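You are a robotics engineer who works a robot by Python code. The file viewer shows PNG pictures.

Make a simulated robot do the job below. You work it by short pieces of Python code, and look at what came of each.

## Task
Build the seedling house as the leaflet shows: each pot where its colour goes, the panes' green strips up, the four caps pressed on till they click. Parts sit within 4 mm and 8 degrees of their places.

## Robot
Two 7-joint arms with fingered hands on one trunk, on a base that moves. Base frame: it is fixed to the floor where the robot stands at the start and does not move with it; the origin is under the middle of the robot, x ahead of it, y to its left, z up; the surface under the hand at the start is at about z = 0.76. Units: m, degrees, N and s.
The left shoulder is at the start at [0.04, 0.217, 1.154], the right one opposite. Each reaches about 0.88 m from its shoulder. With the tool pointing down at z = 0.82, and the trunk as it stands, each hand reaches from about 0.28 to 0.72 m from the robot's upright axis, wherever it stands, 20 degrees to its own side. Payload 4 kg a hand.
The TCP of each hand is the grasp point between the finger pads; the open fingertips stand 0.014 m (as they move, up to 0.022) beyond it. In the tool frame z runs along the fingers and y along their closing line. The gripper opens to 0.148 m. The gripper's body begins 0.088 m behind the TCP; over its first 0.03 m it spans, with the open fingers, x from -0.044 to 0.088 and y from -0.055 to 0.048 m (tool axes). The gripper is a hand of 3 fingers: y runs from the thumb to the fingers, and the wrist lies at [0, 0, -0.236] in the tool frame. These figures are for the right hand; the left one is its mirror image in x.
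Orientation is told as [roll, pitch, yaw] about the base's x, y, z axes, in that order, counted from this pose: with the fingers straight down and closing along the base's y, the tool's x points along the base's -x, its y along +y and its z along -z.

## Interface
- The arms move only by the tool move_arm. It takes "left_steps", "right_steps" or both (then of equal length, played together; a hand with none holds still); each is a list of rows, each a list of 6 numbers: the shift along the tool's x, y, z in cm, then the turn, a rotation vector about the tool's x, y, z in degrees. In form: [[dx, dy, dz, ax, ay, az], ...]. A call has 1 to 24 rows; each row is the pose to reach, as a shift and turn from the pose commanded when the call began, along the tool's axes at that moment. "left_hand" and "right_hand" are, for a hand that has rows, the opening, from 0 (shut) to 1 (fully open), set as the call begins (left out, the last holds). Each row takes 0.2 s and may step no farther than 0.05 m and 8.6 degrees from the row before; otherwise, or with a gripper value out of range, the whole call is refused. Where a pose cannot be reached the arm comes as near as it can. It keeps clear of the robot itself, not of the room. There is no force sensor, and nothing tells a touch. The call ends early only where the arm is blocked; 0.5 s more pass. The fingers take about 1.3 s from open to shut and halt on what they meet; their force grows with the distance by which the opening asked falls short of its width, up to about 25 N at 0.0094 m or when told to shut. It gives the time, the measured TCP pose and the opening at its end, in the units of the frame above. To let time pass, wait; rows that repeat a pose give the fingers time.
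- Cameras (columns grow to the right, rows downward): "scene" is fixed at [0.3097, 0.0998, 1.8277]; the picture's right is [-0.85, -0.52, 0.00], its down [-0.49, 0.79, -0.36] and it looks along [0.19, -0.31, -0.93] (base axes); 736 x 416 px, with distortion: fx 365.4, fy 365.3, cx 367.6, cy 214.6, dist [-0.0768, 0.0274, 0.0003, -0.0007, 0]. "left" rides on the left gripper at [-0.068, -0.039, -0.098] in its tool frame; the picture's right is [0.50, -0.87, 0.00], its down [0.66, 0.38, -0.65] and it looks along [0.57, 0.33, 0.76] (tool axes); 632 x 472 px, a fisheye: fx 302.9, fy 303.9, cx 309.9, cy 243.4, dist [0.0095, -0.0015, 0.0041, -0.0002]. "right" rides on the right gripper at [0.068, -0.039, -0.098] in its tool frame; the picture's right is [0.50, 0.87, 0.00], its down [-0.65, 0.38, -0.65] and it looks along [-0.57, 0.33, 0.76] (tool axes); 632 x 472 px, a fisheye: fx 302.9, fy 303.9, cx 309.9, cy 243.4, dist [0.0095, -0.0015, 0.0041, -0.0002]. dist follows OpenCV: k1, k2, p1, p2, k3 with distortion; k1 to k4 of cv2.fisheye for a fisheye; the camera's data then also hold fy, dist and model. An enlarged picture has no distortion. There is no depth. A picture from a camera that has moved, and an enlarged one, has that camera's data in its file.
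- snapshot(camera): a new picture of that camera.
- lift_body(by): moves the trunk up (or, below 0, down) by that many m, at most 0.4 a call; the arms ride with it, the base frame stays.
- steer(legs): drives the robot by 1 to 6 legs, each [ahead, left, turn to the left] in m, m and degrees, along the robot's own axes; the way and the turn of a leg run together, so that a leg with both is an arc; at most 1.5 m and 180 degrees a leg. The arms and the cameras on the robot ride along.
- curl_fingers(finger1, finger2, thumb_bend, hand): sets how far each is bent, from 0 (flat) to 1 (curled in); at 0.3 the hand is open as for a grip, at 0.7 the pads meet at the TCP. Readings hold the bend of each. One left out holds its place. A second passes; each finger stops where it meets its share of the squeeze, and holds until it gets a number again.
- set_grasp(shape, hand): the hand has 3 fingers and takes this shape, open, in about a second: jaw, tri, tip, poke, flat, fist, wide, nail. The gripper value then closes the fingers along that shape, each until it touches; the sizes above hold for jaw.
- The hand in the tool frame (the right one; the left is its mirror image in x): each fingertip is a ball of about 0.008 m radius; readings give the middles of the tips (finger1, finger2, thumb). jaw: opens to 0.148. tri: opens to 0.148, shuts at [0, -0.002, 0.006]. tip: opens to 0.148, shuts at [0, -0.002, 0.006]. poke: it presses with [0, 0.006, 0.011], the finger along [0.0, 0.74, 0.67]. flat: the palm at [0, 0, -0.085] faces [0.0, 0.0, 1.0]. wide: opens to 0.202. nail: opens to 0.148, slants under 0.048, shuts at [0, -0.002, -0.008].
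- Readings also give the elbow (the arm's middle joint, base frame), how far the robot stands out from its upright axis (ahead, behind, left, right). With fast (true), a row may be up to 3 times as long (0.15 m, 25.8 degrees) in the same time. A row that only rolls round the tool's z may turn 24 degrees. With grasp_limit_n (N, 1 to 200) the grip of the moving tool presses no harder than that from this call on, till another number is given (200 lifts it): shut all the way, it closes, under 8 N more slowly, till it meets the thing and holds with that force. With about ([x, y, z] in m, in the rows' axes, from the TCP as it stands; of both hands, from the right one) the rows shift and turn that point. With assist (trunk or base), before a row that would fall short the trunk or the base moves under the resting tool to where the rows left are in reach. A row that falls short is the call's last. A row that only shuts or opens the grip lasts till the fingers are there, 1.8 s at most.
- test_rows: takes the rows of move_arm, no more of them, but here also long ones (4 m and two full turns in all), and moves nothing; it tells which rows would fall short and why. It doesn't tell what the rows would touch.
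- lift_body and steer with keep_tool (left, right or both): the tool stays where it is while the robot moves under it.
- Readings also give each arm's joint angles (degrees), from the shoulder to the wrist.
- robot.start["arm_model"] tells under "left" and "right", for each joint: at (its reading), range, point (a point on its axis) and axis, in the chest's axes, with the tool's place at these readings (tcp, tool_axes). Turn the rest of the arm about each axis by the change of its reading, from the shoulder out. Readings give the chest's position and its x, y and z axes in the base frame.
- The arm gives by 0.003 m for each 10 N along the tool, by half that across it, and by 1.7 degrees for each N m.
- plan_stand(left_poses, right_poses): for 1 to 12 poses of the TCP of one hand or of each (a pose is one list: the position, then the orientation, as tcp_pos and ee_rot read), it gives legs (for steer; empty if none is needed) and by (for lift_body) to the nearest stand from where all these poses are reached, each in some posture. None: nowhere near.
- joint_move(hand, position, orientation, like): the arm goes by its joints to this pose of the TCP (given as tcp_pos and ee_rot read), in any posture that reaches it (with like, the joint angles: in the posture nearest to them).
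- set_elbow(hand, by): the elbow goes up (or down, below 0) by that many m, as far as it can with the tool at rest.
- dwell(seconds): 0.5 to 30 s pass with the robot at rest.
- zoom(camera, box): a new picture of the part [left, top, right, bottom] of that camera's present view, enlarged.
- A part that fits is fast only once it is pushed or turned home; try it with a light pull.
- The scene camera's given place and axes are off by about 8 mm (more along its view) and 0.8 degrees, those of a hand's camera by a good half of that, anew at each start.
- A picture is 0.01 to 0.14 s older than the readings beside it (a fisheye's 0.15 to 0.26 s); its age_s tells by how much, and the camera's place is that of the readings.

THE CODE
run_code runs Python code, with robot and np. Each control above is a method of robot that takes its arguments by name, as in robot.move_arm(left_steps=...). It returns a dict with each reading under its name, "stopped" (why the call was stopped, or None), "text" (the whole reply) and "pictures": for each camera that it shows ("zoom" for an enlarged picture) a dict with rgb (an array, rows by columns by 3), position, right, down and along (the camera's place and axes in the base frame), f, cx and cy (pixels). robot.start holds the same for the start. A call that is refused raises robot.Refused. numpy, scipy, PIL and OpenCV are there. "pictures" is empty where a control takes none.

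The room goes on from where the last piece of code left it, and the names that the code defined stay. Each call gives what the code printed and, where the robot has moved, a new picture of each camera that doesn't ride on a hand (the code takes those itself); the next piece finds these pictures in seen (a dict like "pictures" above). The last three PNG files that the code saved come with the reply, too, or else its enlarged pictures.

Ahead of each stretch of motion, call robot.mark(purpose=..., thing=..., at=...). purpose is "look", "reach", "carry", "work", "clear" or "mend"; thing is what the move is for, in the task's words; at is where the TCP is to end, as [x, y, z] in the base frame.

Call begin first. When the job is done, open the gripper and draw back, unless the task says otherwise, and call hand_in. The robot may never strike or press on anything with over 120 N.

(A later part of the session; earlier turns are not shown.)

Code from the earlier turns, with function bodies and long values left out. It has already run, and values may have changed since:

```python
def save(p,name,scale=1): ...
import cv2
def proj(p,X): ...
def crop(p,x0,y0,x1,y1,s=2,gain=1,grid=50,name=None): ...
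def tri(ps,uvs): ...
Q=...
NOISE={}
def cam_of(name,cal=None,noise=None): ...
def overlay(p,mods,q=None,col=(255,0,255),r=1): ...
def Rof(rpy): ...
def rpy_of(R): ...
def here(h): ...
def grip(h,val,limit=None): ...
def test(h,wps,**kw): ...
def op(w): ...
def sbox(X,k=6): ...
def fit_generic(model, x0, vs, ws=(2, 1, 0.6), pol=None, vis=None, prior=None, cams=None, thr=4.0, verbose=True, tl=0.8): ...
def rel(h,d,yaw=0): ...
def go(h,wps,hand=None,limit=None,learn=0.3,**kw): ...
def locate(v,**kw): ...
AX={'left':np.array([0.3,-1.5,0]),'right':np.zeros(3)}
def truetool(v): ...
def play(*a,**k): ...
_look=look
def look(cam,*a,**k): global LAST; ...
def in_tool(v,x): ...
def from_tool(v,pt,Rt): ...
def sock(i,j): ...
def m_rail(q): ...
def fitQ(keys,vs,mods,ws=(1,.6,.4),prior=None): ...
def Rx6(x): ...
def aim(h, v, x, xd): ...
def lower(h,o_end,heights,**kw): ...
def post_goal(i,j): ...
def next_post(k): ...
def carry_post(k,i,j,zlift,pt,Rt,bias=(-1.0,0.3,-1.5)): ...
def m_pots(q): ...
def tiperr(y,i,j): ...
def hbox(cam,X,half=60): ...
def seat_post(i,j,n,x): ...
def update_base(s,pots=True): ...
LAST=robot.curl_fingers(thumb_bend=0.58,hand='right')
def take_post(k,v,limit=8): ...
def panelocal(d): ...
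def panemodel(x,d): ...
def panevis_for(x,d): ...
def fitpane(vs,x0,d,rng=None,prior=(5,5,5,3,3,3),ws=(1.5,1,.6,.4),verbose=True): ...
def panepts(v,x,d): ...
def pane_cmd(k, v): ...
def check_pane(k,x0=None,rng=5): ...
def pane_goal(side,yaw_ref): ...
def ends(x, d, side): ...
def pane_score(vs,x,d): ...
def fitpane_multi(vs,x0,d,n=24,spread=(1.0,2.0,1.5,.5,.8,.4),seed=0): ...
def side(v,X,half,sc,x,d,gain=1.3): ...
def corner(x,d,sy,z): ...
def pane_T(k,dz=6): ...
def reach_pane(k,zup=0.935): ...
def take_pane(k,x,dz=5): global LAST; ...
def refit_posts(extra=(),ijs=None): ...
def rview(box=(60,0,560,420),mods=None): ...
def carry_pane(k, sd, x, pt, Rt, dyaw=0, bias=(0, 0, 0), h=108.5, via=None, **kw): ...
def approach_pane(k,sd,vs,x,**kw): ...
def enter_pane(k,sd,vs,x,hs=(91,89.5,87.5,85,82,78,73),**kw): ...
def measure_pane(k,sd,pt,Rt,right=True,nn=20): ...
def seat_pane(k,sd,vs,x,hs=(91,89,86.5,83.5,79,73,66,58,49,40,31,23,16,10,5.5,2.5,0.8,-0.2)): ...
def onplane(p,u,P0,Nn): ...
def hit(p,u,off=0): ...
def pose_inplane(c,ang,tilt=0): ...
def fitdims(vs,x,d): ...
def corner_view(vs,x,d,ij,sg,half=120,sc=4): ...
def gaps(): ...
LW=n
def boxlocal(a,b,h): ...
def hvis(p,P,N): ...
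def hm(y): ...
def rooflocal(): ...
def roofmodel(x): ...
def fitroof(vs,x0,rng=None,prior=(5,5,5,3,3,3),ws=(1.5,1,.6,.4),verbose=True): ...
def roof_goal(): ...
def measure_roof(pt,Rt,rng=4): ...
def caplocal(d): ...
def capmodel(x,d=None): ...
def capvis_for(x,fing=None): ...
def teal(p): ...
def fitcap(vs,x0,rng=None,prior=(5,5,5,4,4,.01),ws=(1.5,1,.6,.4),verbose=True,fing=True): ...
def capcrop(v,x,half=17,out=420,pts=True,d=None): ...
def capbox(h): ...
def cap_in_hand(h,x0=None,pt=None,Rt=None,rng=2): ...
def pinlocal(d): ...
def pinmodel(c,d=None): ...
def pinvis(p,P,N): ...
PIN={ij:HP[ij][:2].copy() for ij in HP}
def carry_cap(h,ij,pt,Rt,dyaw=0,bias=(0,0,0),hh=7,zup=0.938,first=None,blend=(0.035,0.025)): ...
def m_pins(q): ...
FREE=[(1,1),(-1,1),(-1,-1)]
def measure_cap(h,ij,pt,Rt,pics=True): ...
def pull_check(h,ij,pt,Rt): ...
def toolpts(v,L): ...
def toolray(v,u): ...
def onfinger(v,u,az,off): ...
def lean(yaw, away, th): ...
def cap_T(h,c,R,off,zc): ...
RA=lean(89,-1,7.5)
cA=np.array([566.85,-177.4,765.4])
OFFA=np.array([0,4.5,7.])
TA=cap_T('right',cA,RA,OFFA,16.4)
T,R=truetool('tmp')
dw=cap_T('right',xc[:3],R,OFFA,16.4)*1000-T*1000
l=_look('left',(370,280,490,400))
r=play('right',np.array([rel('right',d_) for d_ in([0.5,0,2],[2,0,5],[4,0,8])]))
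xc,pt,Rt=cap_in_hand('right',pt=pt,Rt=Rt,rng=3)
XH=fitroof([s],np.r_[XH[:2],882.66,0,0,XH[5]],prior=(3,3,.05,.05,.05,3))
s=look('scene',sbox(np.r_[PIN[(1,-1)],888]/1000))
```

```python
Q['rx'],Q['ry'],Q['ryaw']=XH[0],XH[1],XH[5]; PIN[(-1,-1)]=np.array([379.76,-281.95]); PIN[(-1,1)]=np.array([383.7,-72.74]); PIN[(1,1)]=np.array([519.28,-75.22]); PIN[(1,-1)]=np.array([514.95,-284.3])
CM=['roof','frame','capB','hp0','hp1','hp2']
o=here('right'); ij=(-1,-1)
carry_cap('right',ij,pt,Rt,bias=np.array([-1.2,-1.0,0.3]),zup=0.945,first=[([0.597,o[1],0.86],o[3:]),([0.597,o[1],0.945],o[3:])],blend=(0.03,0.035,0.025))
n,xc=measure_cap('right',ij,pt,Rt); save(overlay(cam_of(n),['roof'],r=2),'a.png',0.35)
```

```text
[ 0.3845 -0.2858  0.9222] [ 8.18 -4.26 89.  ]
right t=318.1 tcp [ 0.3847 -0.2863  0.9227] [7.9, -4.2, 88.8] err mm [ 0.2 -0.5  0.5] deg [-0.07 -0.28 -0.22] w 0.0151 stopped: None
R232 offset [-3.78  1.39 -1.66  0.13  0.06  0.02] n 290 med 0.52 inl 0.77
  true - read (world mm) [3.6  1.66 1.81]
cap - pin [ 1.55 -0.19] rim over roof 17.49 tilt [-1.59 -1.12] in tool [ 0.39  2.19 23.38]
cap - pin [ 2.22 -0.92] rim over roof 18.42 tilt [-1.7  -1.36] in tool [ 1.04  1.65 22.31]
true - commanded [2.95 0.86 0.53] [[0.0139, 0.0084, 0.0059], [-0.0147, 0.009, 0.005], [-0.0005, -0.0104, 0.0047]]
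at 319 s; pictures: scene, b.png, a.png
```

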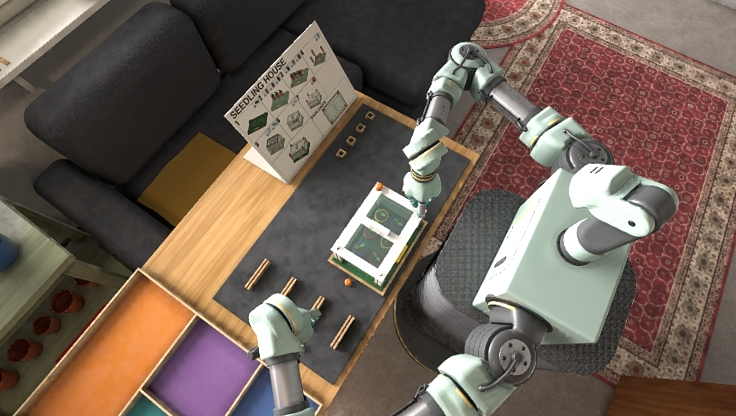

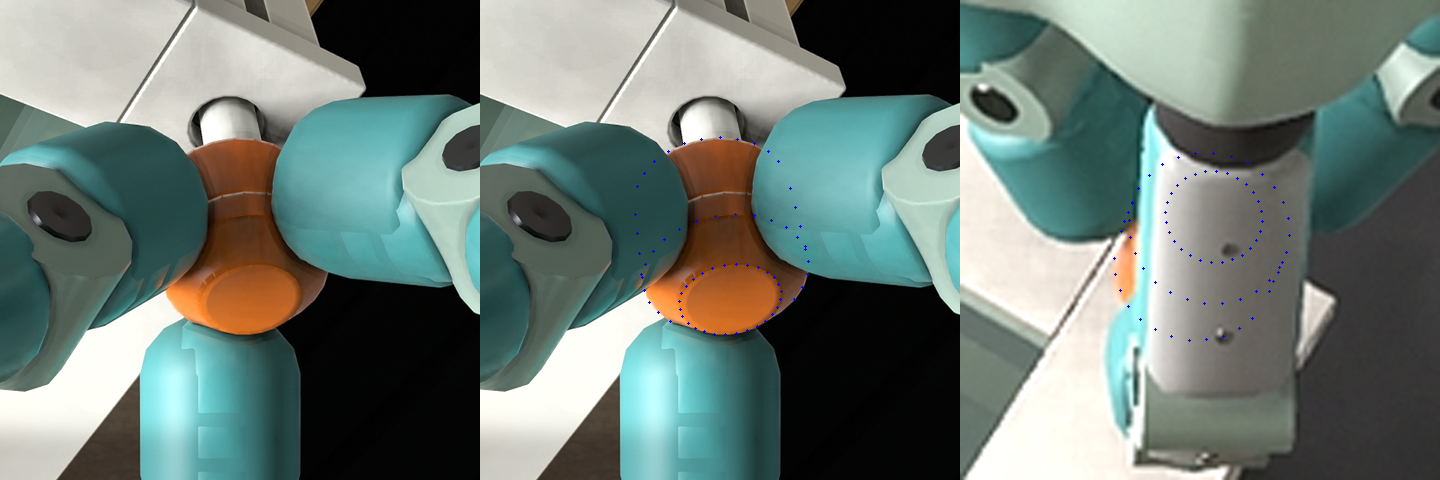

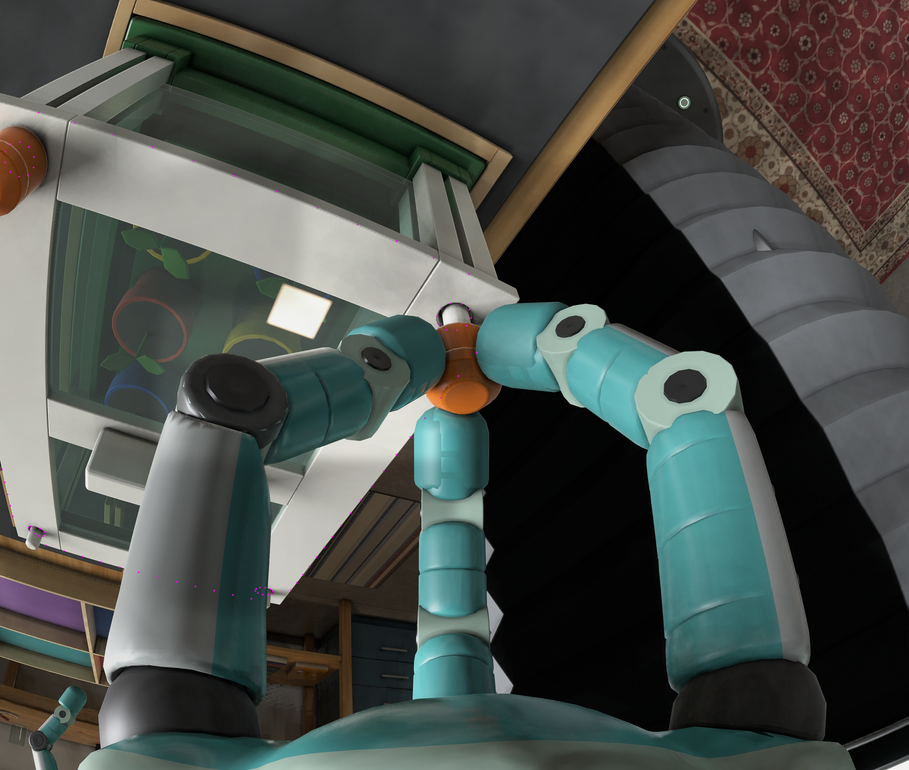

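```python
def measure_cap(h,ij,pt,Rt,scene=False):
    n=look(h,(60,0,580,440),CM); locate(n)
    x=fitcap([n],from_tool(n,pt,Rt),rng=1.5,prior=(2,2,2,4,4,.01),verbose=False)
    s=look('scene',sbox(np.r_[PIN[ij],893]/1000))
    x2=fitcap([n,s],x,prior=(2,2,2,4,4,.01),ws=(.8,.5,.4),verbose=False) if scene else x
    T=truetool(n)[0]*1000
    for y in((x,x2) if scene else (x,)): print('cap - pin',(y[:2]-PIN[ij]).round(2),'rim over roof %.2f'%(y[2]-882.66),'tilt',y[3:5].round(2),'in tool',(in_tool(n,y)[0]-AX[h]).round(2))
    print('true - commanded',(T-here(h)[:3]*1000).round(2),LAST[h+'_fingertips'])
    save(np.hstack([capcrop(n,x2,30,480,False),capcrop(n,x2,30,480),capcrop(s,x2,30,480)]),'b.png')
    return n,x2
xc=fitcap([n],from_tool(n,pt,Rt),rng=1.5,prior=(2,2,2,4,4,.01)); pt,Rt=in_tool(n,xc)
oe=aim('right',n,xc,np.r_[PIN[ij],882.66,0,0,xc[5]]); print(oe.round(4))
robot.mark(purpose='work',thing='cap',at=[float(a) for a in oe[:3]])
lower('right',oe,[15,12.5,10.5,8.5,6])
n,xc=measure_cap('right',ij,pt,Rt)
```

```text
fit [ 381.31 -282.14  900.15   -1.59   -1.12   -0.08] sd [0.21 0.28 0.31 0.43 0.38 0.01] n [41] med 0.21 inl 0.88
[ 0.3833 -0.2862  0.9045  9.3301 -5.8317 88.9115]
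right t=320.2 tcp [ 0.3831 -0.2868  0.9091] [9.2, -5.8, 88.8] err mm [-0.2 -0.6 -1.4] deg [-0.03 -0.13 -0.12] w 0.0151 stopped: None
R234 offset [-2.22  0.81 -1.15  0.17  0.14  0.  ] n 272 med 0.69 inl 0.79
  true - read (world mm) [2.21 0.83 1.16]
cap - pin [-0.72 -0.24] rim over roof 4.81 tilt [-0.25 -0.61] in tool [ 0.3   2.07 23.54]
true - commanded [ 2.14  0.52 -0.5 ] [[0.0139, 0.0084, 0.0059], [-0.0147, 0.009, 0.005], [-0.0005, -0.0104, 0.0047]]
at 321 s; pictures: scene, b.png
```

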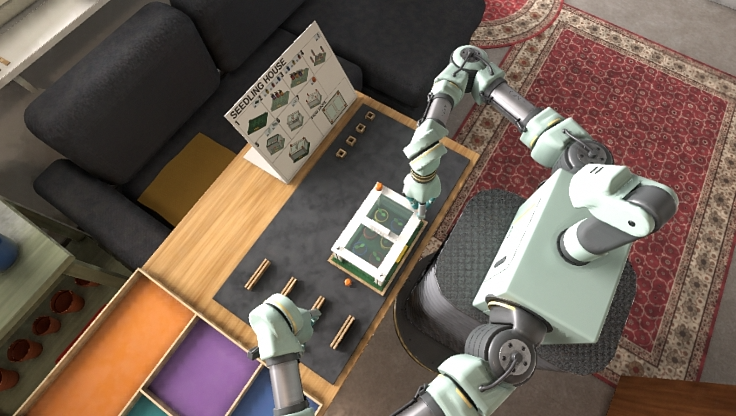

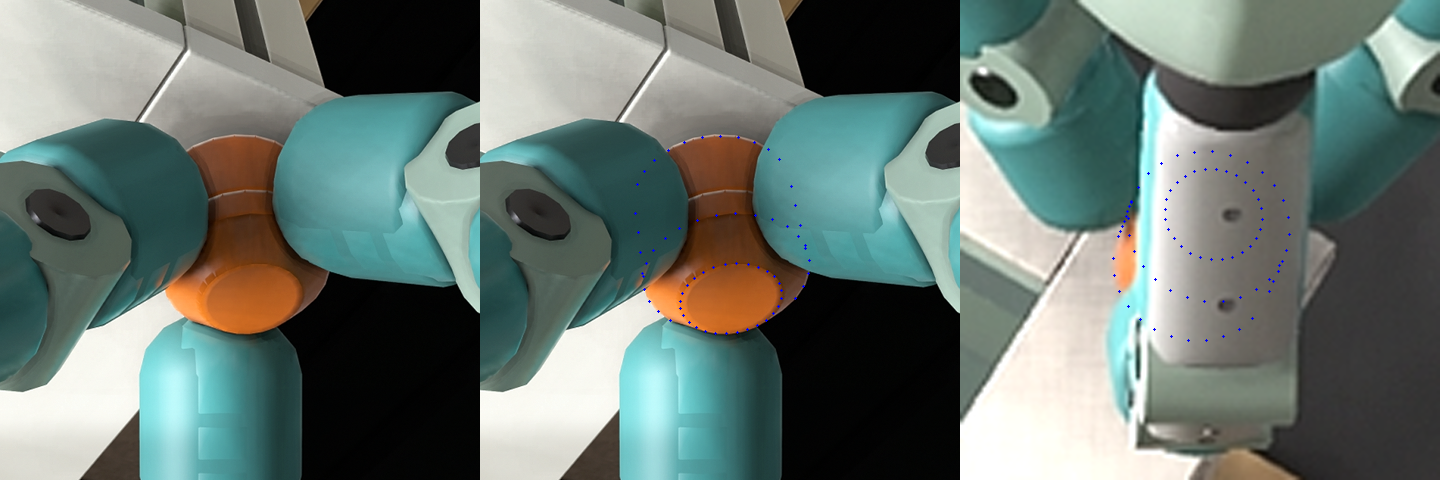

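```python
pt,Rt=in_tool(n,xc); oe=here('right'); oe[:3]+=np.r_[-(xc[:2]-PIN[ij])*0.7,-(xc[2]-882.66)]/1000
lower('right',oe,[2.5,0.5,-1.5,-3.5,-5])
n,xc=measure_cap('right',ij,pt,Rt)
```

```text
right t=322.0 tcp [ 0.3825 -0.286   0.9046] [9.0, -5.9, 88.7] err mm [-1.4  0.   3.9] deg [ 0.06 -0.33 -0.25] w 0.0161 stopped: None
R236 offset [-2.69  1.24 -2.36 -0.05  0.15  0.  ] n 261 med 0.51 inl 0.87
  true - read (world mm) [3.03 0.54 2.21]
cap - pin [ 0.08 -0.36] rim over roof 1.40 tilt [-0.72  0.26] in tool [ 0.84  2.49 21.58]
true - commanded [2.55 0.92 3.96] [[0.0138, 0.0076, 0.0046], [-0.0147, 0.009, 0.005], [0.0001, -0.0108, 0.0043]]
at 323 s; pictures: scene, b.png
```

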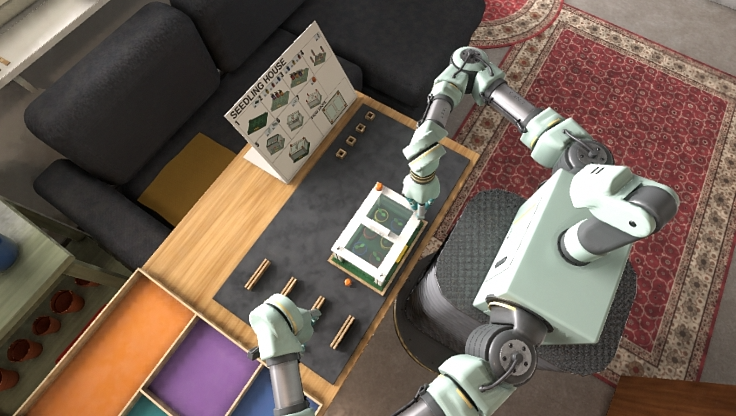

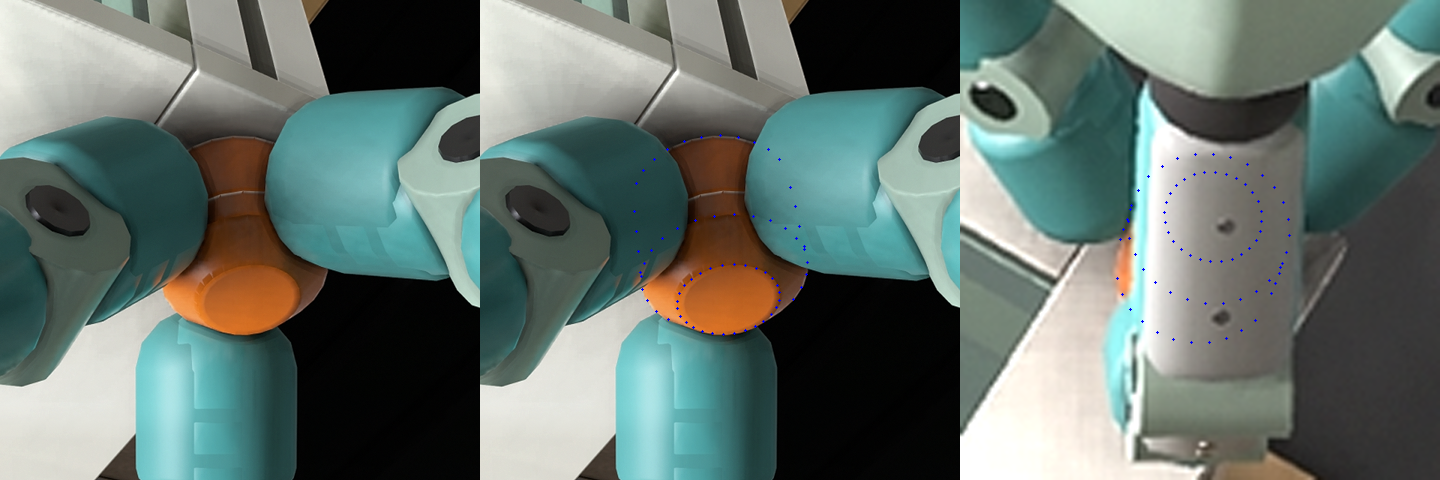

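```python
pt,Rt=in_tool(n,xc); n0=n
lower('right',oe,[-2,0.5,2.5])
n,xc=measure_cap('right',ij,pt,Rt)
ims=[]
for v in(n0,n):
    p=cam_of(v);u=proj(p,np.r_[PIN[ij],883]/1000)[0].astype(int); ims.append(p['rgb'][u[1]-420:u[1]+220,u[0]-300:u[0]+300])
save(np.hstack(ims),'a.png')
```

```text
right t=323.7 tcp [ 0.3817 -0.2858  0.9065] [9.2, -5.8, 88.8] err mm [-2.2  0.2 -1.7] deg [-0.03 -0.13 -0.12] w 0.0159 stopped: None
R238 offset [-4.21  0.3  -1.14 -0.1   0.27  0.  ] n 273 med 0.80 inl 0.80
  true - read (world mm) [4.05 1.52 0.59]
cap - pin [-0.27 -0.38] rim over roof 1.55 tilt [-0.84 -0.07] in tool [ 0.85  2.14 23.36]
true - commanded [ 2.18  0.71 -1.6 ] [[0.0136, 0.0081, 0.0062], [-0.0136, 0.0073, 0.0049], [0.0009, -0.0109, 0.0053]]
at 324 s; pictures: scene, b.png, a.png
```

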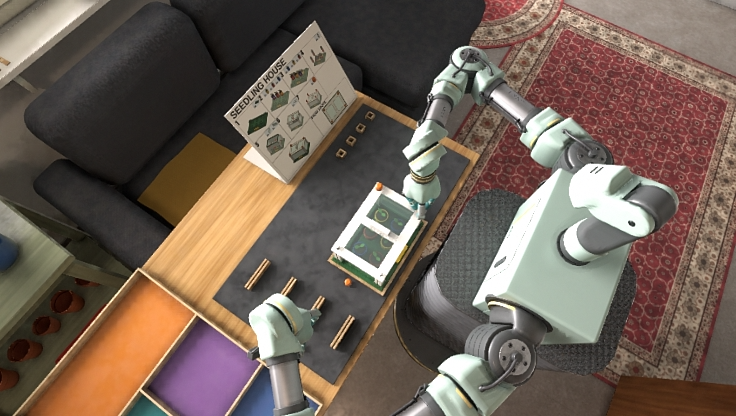

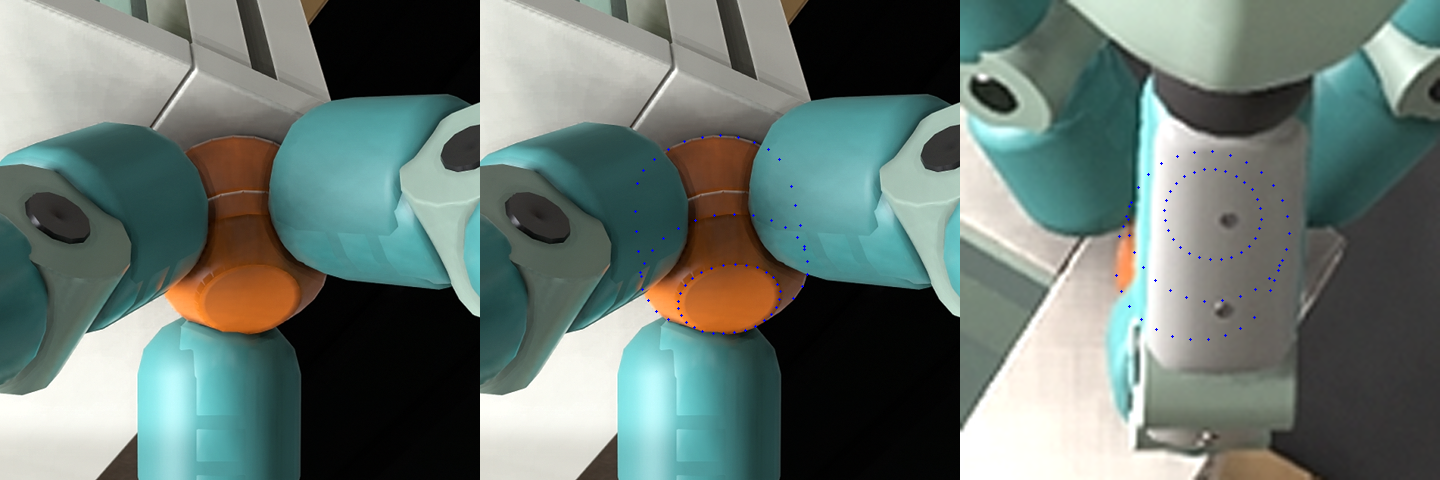

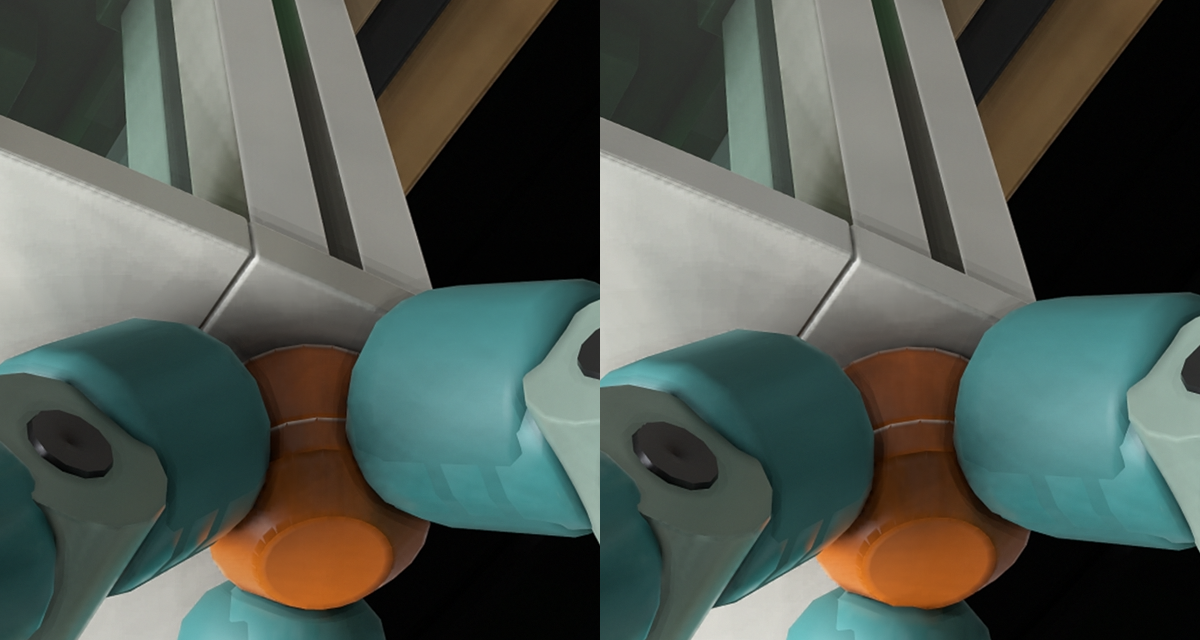

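```python
pt,Rt=in_tool(n,xc); n0=n
lower('right',oe,[4.5])
n,xc=measure_cap('right',ij,pt,Rt)
ims=[]
for v in(n0,n):
    p=cam_of(v);u=proj(p,np.r_[PIN[ij],883]/1000)[0].astype(int); ims.append(p['rgb'][u[1]-560:u[1]+120,u[0]-300:u[0]+300])
save(np.hstack(ims),'a.png')
```

```text
right t=325.0 tcp [ 0.3849 -0.2865  0.9101] [9.2, -6.0, 88.8] err mm [ 1.  -0.5 -0.1] deg [ 0.17 -0.13 -0.12] w 0.0152 stopped: None
R240 offset [-2.84 -0.7  -1.55 -0.17  0.02 -0.15] n 251 med 0.83 inl 0.77
  true - read (world mm) [ 3.31 -0.    0.2 ]
cap - pin [ 0.2  -0.87] rim over roof 2.92 tilt [-0.33  0.37] in tool [ 0.58  2.01 24.01]
true - commanded [ 2.56 -0.13 -1.59] [[0.0132, 0.0073, 0.0056], [-0.0136, 0.0073, 0.0049], [0.0009, -0.0109, 0.0053]]
at 325 s; pictures: scene, b.png, a.png
```

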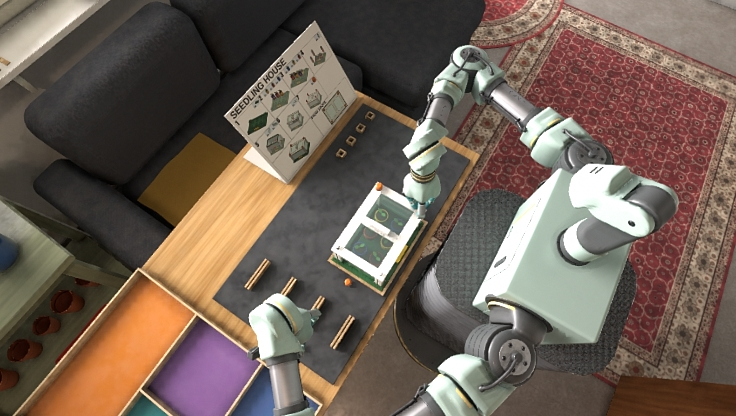

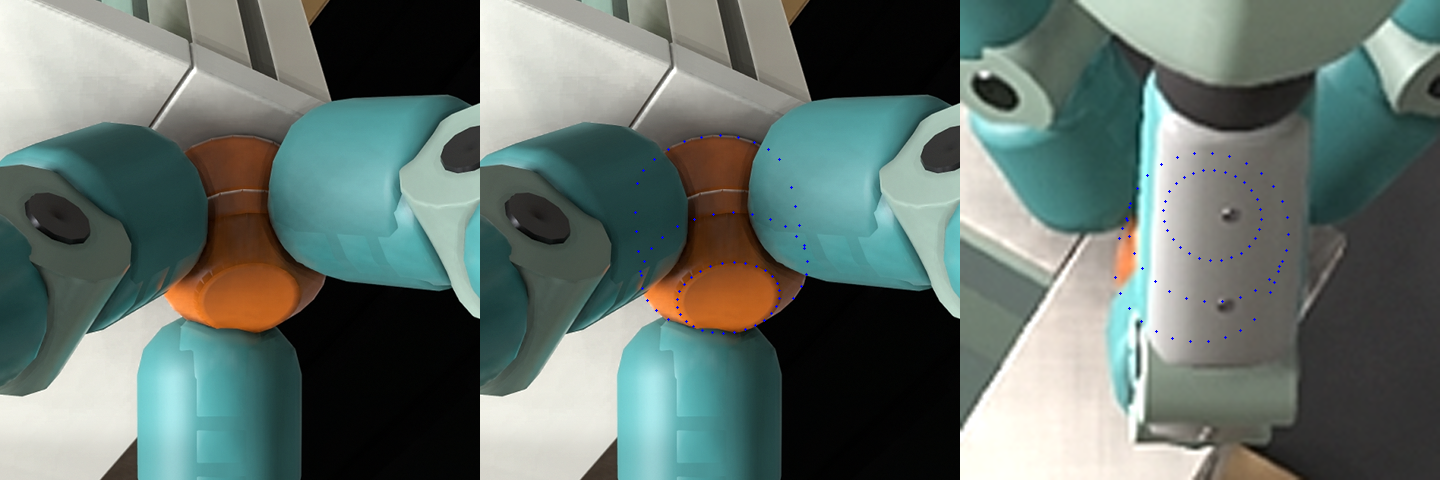

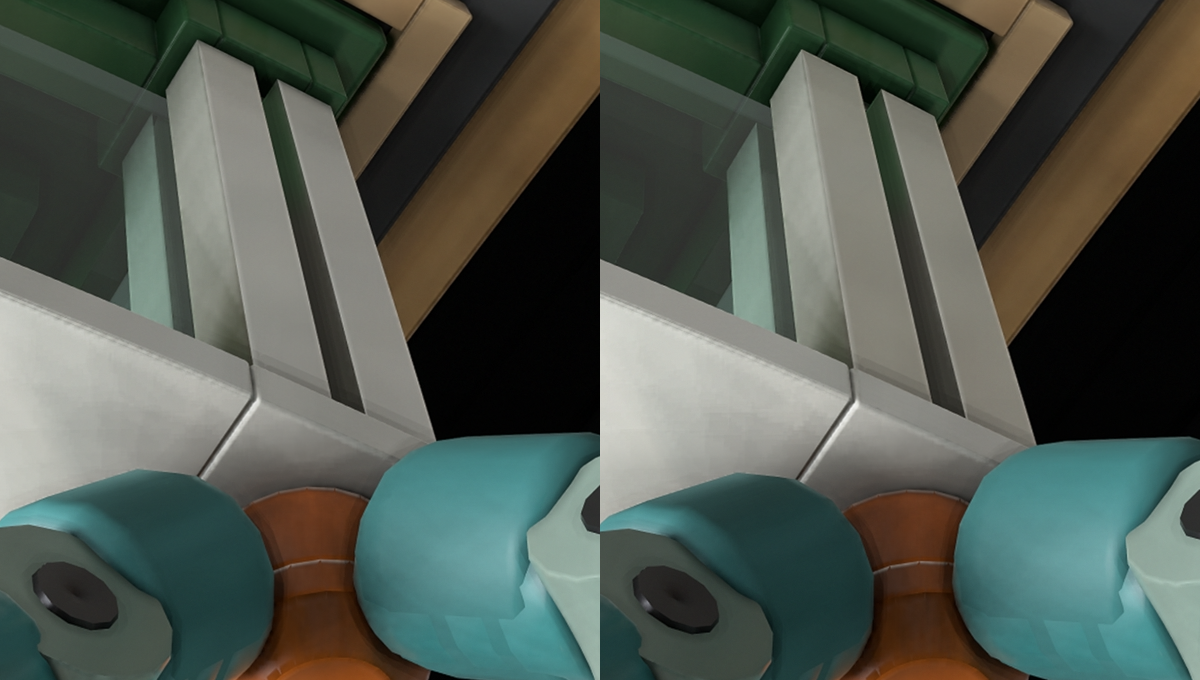

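```python
r=lower('right',oe,[2.5,0.8])
p0=here('right')[:3]
robot.mark(purpose='clear',thing='cap',at=[0.45,-0.47,0.97])
r=grip('right',op(0.04)); print(r['right_bend'],r['right_width']); assert max(r['right_bend'])<0.615
go('right',[([p0[0]+0.004,p0[1],0.95],here('right')[3:]),([0.45,-0.47,0.97],89)],hand=op(0.066),blend=[0.02],learn=0,vstart=0.008)
s=look('scene',sbox(np.array([0.45,-0.178,0.88]),3.8)); XH=fitroof([s],np.r_[XH[:2],882.66,0,0,XH[5]],prior=(3,3,.05,.05,.05,3)); Q['rx'],Q['ry'],Q['ryaw']=XH[0],XH[1],XH[5]
RW=look('right',(0,100,500,472),CM+['hp3']); locate(RW)
ims=[]
for ij in((1,-1),(-1,-1)):
    s=look('scene',sbox(np.r_[PIN[ij],888]/1000)); y=fitcap([s,RW],np.r_[PIN[ij],883.2,0,0,0],prior=(3,3,3,2,2,.01)); ims+=[capcrop(RW,y,25,330),capcrop(s,y,25,330)]
save(np.hstack(ims),'b.png'); save(cam_of(RW)['rgb'],'a.png',0.4)
for ij in((1,1),(-1,1)):
    s=look('scene',sbox(np.r_[PIN[ij],888]/1000)); y=fit_generic(pinmodel,PIN[ij],[cam_of(s)],ws=(1.5,1,.6,.4),vis=pinvis,thr=1.5,prior=(2,2)); print(ij,(y-PIN[ij]).round(2))
```

```text
right t=326.3 tcp [ 0.382  -0.2866  0.9069] [9.2, -6.0, 88.8] err mm [-1.9 -0.6  0.4] deg [ 0.17 -0.13 -0.12] w 0.0151 stopped: None
right t=327.5 tcp [ 0.382  -0.2868  0.9065] [9.3, -5.8, 88.9] err mm [-1.9 -0.8 -0. ] deg [-0.03 -0.03 -0.01] w 0.0413 stopped: None
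[0.59, 0.59, 0.59] 0.0413
right t=329.6 tcp [ 0.4498 -0.4712  0.9689] [-0.1, -0.1, 89.3] err mm [-0.2 -1.2 -1.1] deg [ 0.1 -0.1  0.3] w 0.0641 stopped: None
fit [ 449.89 -178.18  882.67    0.      0.05   89.06] sd [0.06 0.1  0.05 0.05 0.14 0.05] n [129] med 0.36 inl 0.85
R243 offset [-2.    1.87 -1.4   0.03  0.19  0.1 ] n 327 med 0.51 inl 0.73
  true - read (world mm) [1.5  1.41 2.29]
fit [ 515.43 -284.71  882.5    -1.82   -0.81   -0.  ] sd [0.12 0.13 0.11 0.57 0.6  0.01] n [78, 10] med 0.59 inl 0.76
fit [ 379.95 -282.46  883.68   -2.77    0.13   -0.  ] sd [0.08 0.11 0.06 0.41 0.35 0.01] n [75, 73] med 0.75 inl 0.79
fit [519.28 -75.2 ] sd [0.09 0.08] n [64] med 1.13 inl 0.56
(1, 1) [0.   0.02]
fit [383.68 -72.75] sd [0.07 0.09] n [64] med 0.75 inl 0.62
(-1, 1) [-0.02 -0.01]
at 330 s; pictures: scene, b.png, a.png
```

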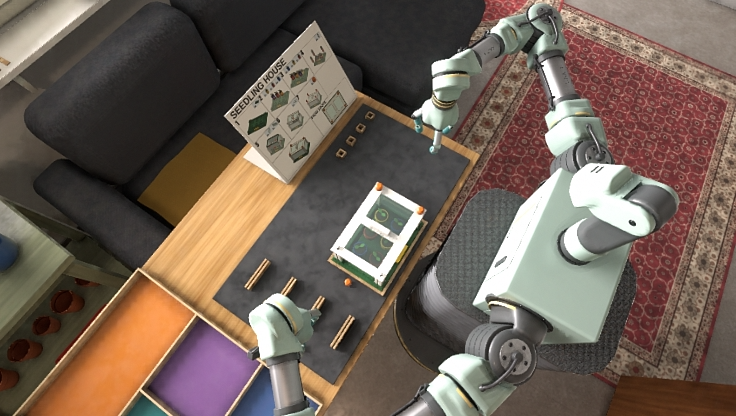

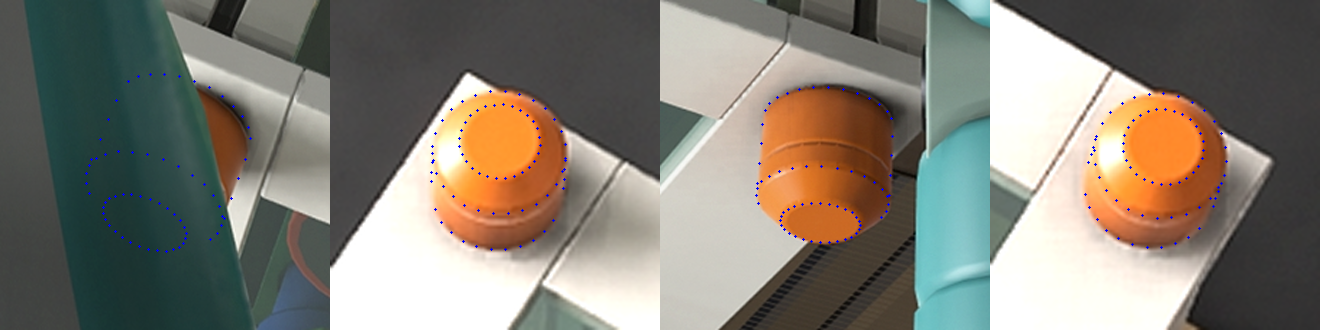

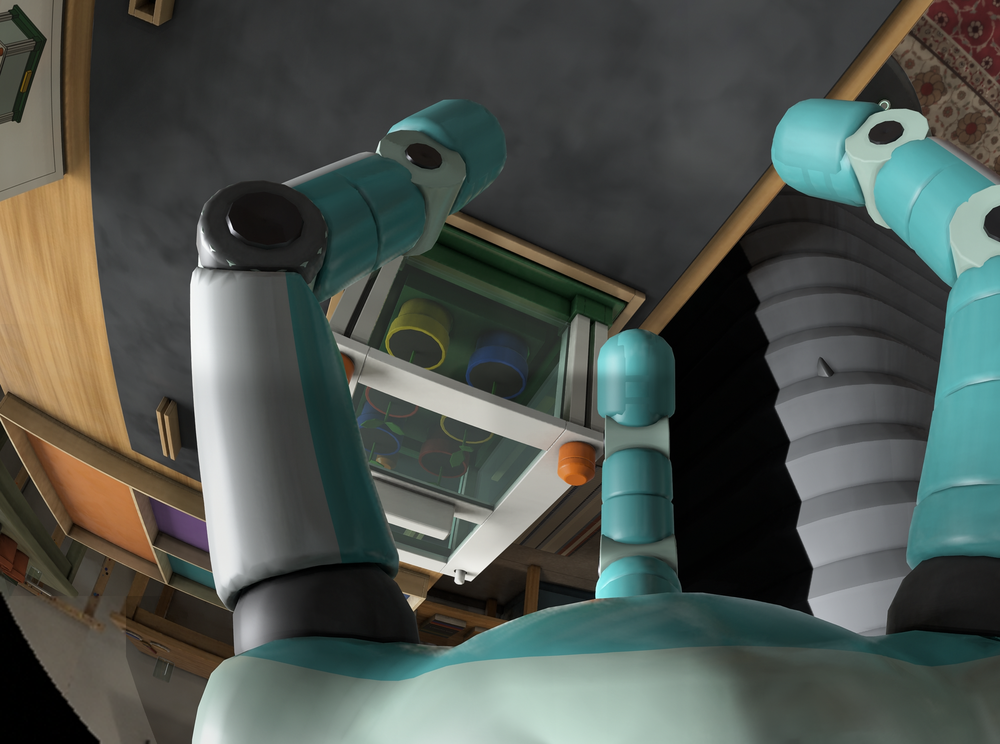

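```python
s=look('scene',(190,300,370,402)); p=cam_of(s); save(crop(p,0,0,p['rgb'].shape[1],p['rgb'].shape[0],1.5,1.0,grid=100),'a.png')
v=look('left',(0,0,300,200),[]); NOISE[v]=NOISE[LW].copy(); q=cam_of(v); save(crop(q,200,0,1200,700,0.9,1.0,grid=100),'b.png')
s2=look('scene',sbox(np.array([0.48,0.192,0.783])))
```

```text
at 330 s; pictures: a.png, b.png
```

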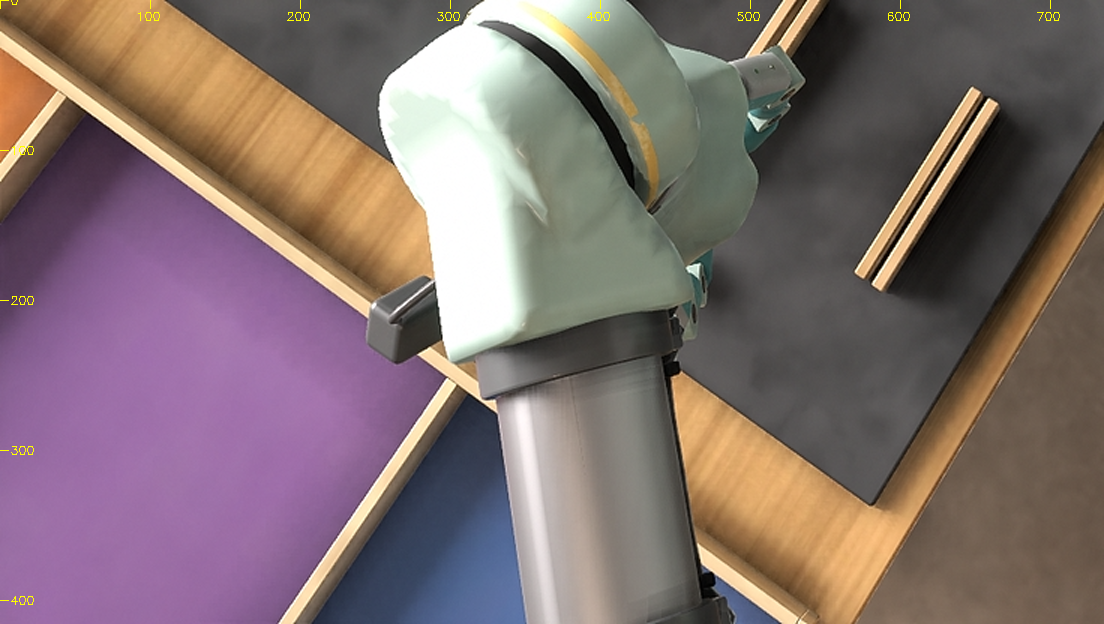

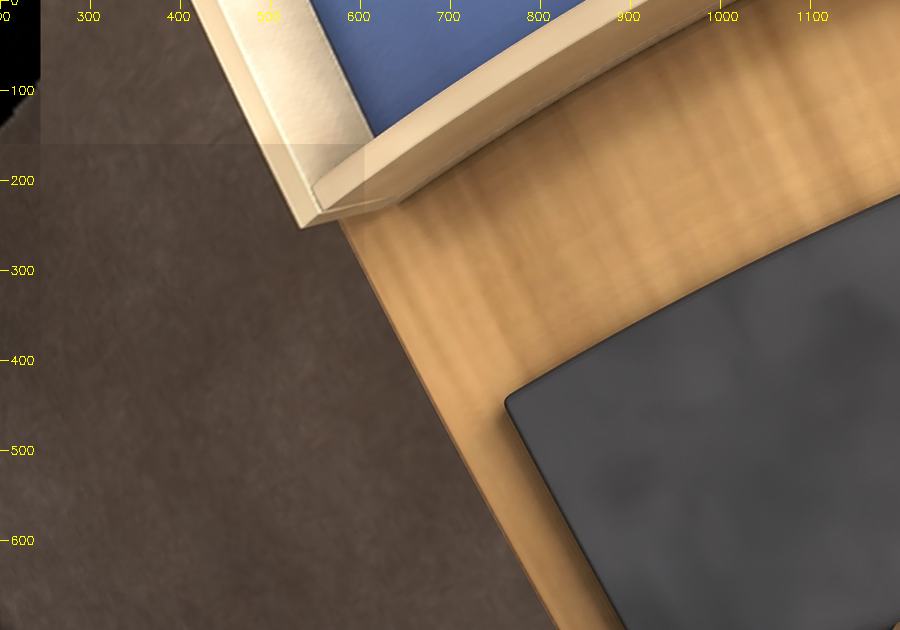

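```python
print(tri([cam_of(s),cam_of(v)],[(545,411),(535,253)]).round(3))
cC=np.array([479.9,191.9,765.4]); RC=Rof([0,0,60]); OFFC=np.array([0,0,7.]); TC=cap_T('left',cC,RC,OFFC,13.2)
test('left',[(TC+[0,0,0.035],60),(TC,60),([TC[0],TC[1],0.94],60),([0.384,-0.073,0.94],60),([0.384,-0.073,0.9],60)])
robot.mark(purpose='reach',thing='cap',at=[float(a) for a in TC])
go('left',[([TC[0],TC[1]-0.001,0.88],70),(TC+[0,-0.001,0.035],60)],hand=op(0.036),blend=0.03,learn=0,vend=0.007)
def see_cap(h,c,off,zc):
    n=look(h,(150,60,480,330),[]); NOISE[n]=np.zeros(6)
    xc=fitcap([n],np.r_[c,0,0,0],rng=5,prior=(5,5,5,.2,.2,.01),ws=(2,1.2,.8,.4)); T,R=truetool(n)
    dw=cap_T(h,xc[:3],R,off,zc)*1000-T*1000; print('to go',dw.round(2),rpy_of(R).round(2))
    P,N=capmodel(xc); save(overlay(cam_of(n),[P[capvis_for(xc)(cam_of(n),P,N)]],r=1),'a.png',0.45); return dw
dw=see_cap('left',cC,OFFC,13.2)
```

```text
[0.343 0.279 0.792]
18 every row is in reach
left fingertips at the last pose, as now bent (base frame): [[0.385, -0.045, 0.894], [0.36, -0.086, 0.895], [0.409, -0.087, 0.894]]
left t=332.1 tcp [0.4786 0.1936 0.8208] [0.2, -0.1, 59.7] err mm [-0.   1.7  0.2] deg [ 0.19  0.12 -0.3 ] w 0.0349 stopped: None
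fit [481.27 191.02 766.99   0.    -0.15   0.  ] sd [0.11 0.07 0.24 0.15 0.22 0.01] n [79] med 0.20 inl 0.94
to go [ -0.03  -0.71 -33.64] [ 0.16 -0.14 59.8 ]
at 333 s; pictures: scene, a.png
```

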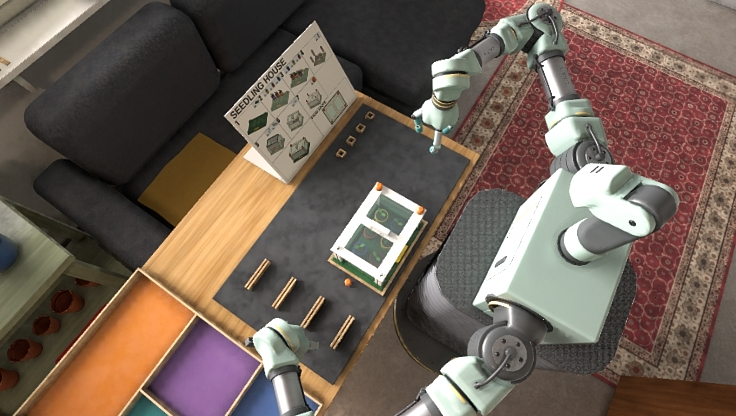

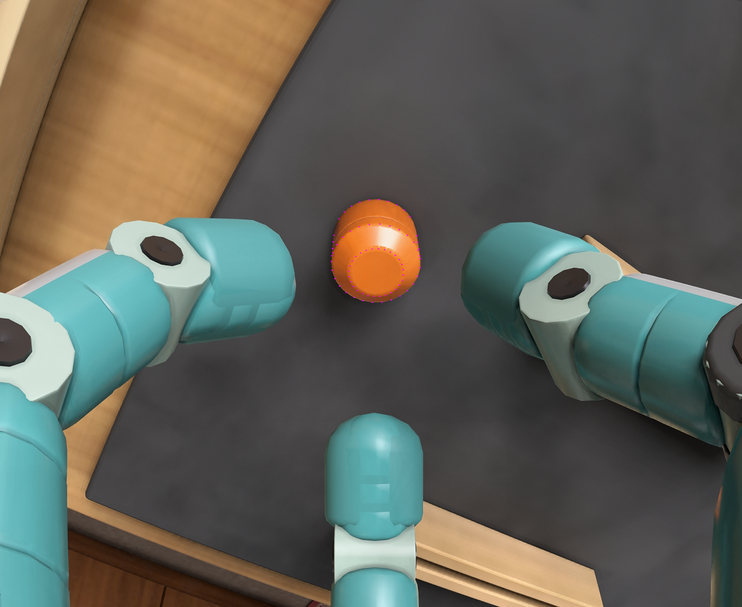

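```python
print(onfinger('L174',np.array((283,423))/0.4,150,10),onfinger('L174',np.array((1007,418))/0.4,-90,-10),onfinger('L174',np.array((429,339))/0.4,150,10),onfinger('L174',np.array((820,369))/0.4,-90,-10))
play('left',np.array([rel('left',dw*f) for f in(0.15,0.38,0.6,0.78,0.92,1.0)]))
Rt=RC.T; pt=RC.T@(cC-TC*1000); print('planned',(pt-AX['left']).round(2))
xc,pt,Rt=cap_in_hand('left',pt=pt,Rt=Rt,rng=3); T,R=truetool('tmp')
dw=cap_T('left',xc[:3],R,OFFC,13.2)*1000-T*1000; print('to go',dw.round(2),LAST['left_fingertips'])
```

```text
(np.float64(54.4), np.float64(-41.6)) (np.float64(56.5), np.float64(-41.4)) (np.float64(43.5), np.float64(-11.0)) (np.float64(38.0), np.float64(-15.7))
left t=334.1 tcp [0.4783 0.1914 0.7868] [0.3, -0.2, 59.9] err mm [-0.3  0.2 -0.2] deg [ 0.32  0.16 -0.1 ] w 0.0349 stopped: None
planned [ 0.   0.  20.2]
fit [480.42 189.66 765.82  -0.05  -0.24  -0.13] sd [0.12 0.08 0.18 0.24 0.26 0.01] n [75] med 0.22 inl 0.96
cap in tool [-0.05  0.84 20.81] tilt in world [-0.05 -0.24]
to go [-0.74  0.49 -0.61] [[-0.0221, 0.0125, 0.0056], [0.0229, 0.0128, 0.0058], [0.0003, -0.0266, 0.0061]]
at 335 s; pictures: scene, c.png
```

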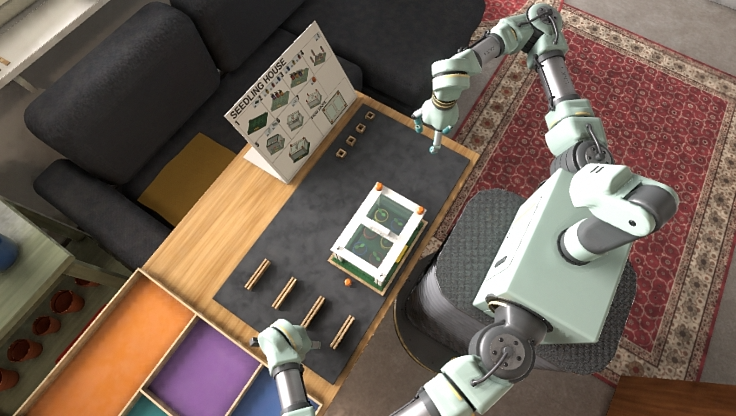

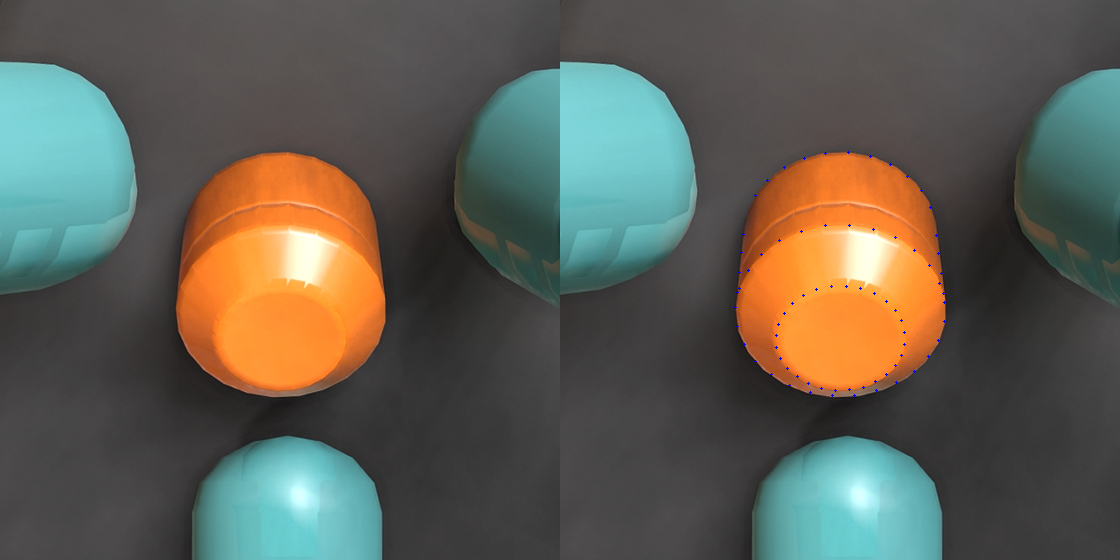

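```python
r=play('left',np.array([rel('left',[-0.7,0.5,-2.2])]),hand=0,limit=15)
if r['left_width']>0.021: r=grip('left',0,15)
print(r['left_fingertips'],r['left_bend'],r['left_width'])
xc,pt,Rt=cap_in_hand('left',pt=pt-[0,0.8,2.2],Rt=Rt,rng=3)
```

```text
left t=335.3 tcp [0.4781 0.1916 0.7862] [0.2, -0.2, 59.9] err mm [ 0.2 -0.1  1.4] deg [ 0.27  0.07 -0.1 ] w 0.0173 stopped: None
[[-0.0157, 0.0085, 0.0058], [0.0168, 0.0097, 0.0059], [-0.0003, -0.0163, 0.0061]] [0.65, 0.64, 0.66] 0.0173
fit [478.14 190.88 766.01  -0.03  -0.35  -0.08] sd [0.15 0.12 0.22 0.38 0.29 0.01] n [60] med 0.17 inl 0.88
cap in tool [ 0.75  1.43 19.31] tilt in world [-0.03 -0.35]
at 336 s; pictures: scene, c.png
```

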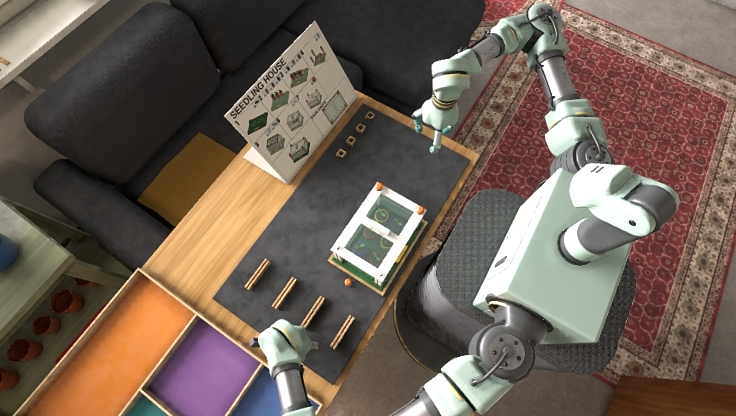

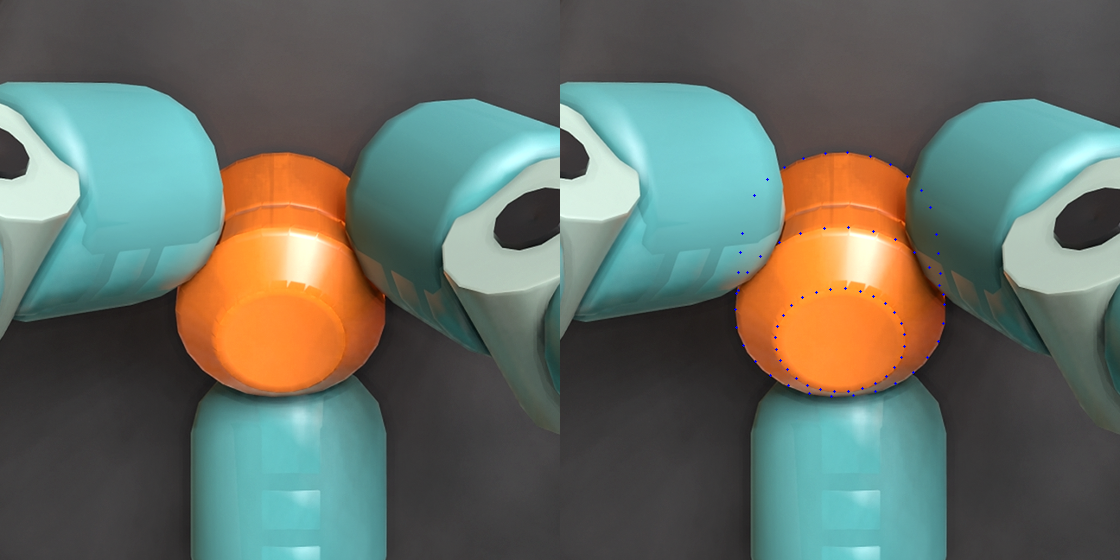

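```python
print(LAST['left_fingertips'],LAST['left_width'],LAST['left_tcp_pos'],here('left')[:3])
robot.mark(purpose='carry',thing='cap',at=[0.384,-0.073,0.902])
r=play('left',np.array([rel('left',[0,0,z]) for z in(3,8)])); print(r['left_fingertips'],r['left_width'])
xc,pt,Rt=cap_in_hand('left',pt=pt,Rt=Rt,rng=3); print(LAST['left_fingertips'],LAST['left_width'])
```

```text
[[-0.0126, 0.0076, 0.0068], [0.0148, 0.0096, 0.0062], [0.0001, -0.0135, 0.0055]] 0.0138 [0.478, 0.1914, 0.7863] [0.4779 0.1917 0.7848]
left t=336.6 tcp [0.4792 0.1918 0.7935] [0.2, -0.2, 59.9] err mm [1.3 0.1 0.7] deg [ 0.27  0.07 -0.1 ] w 0.0148 stopped: None
[[-0.013, 0.0086, 0.0057], [0.0151, 0.009, 0.0053], [0.0001, -0.0135, 0.0055]] 0.0148
fit [477.5  189.04 775.17  -1.87  -0.25  -0.16] sd [0.16 0.14 0.24 0.42 0.32 0.01] n [53] med 0.18 inl 0.94
cap in tool [ 1.44  1.6  17.92] tilt in world [-1.87 -0.25]
[[-0.013, 0.0086, 0.0057], [0.0151, 0.009, 0.0053], [0.0001, -0.0135, 0.0055]] 0.0148
at 337 s; pictures: scene, c.png
```

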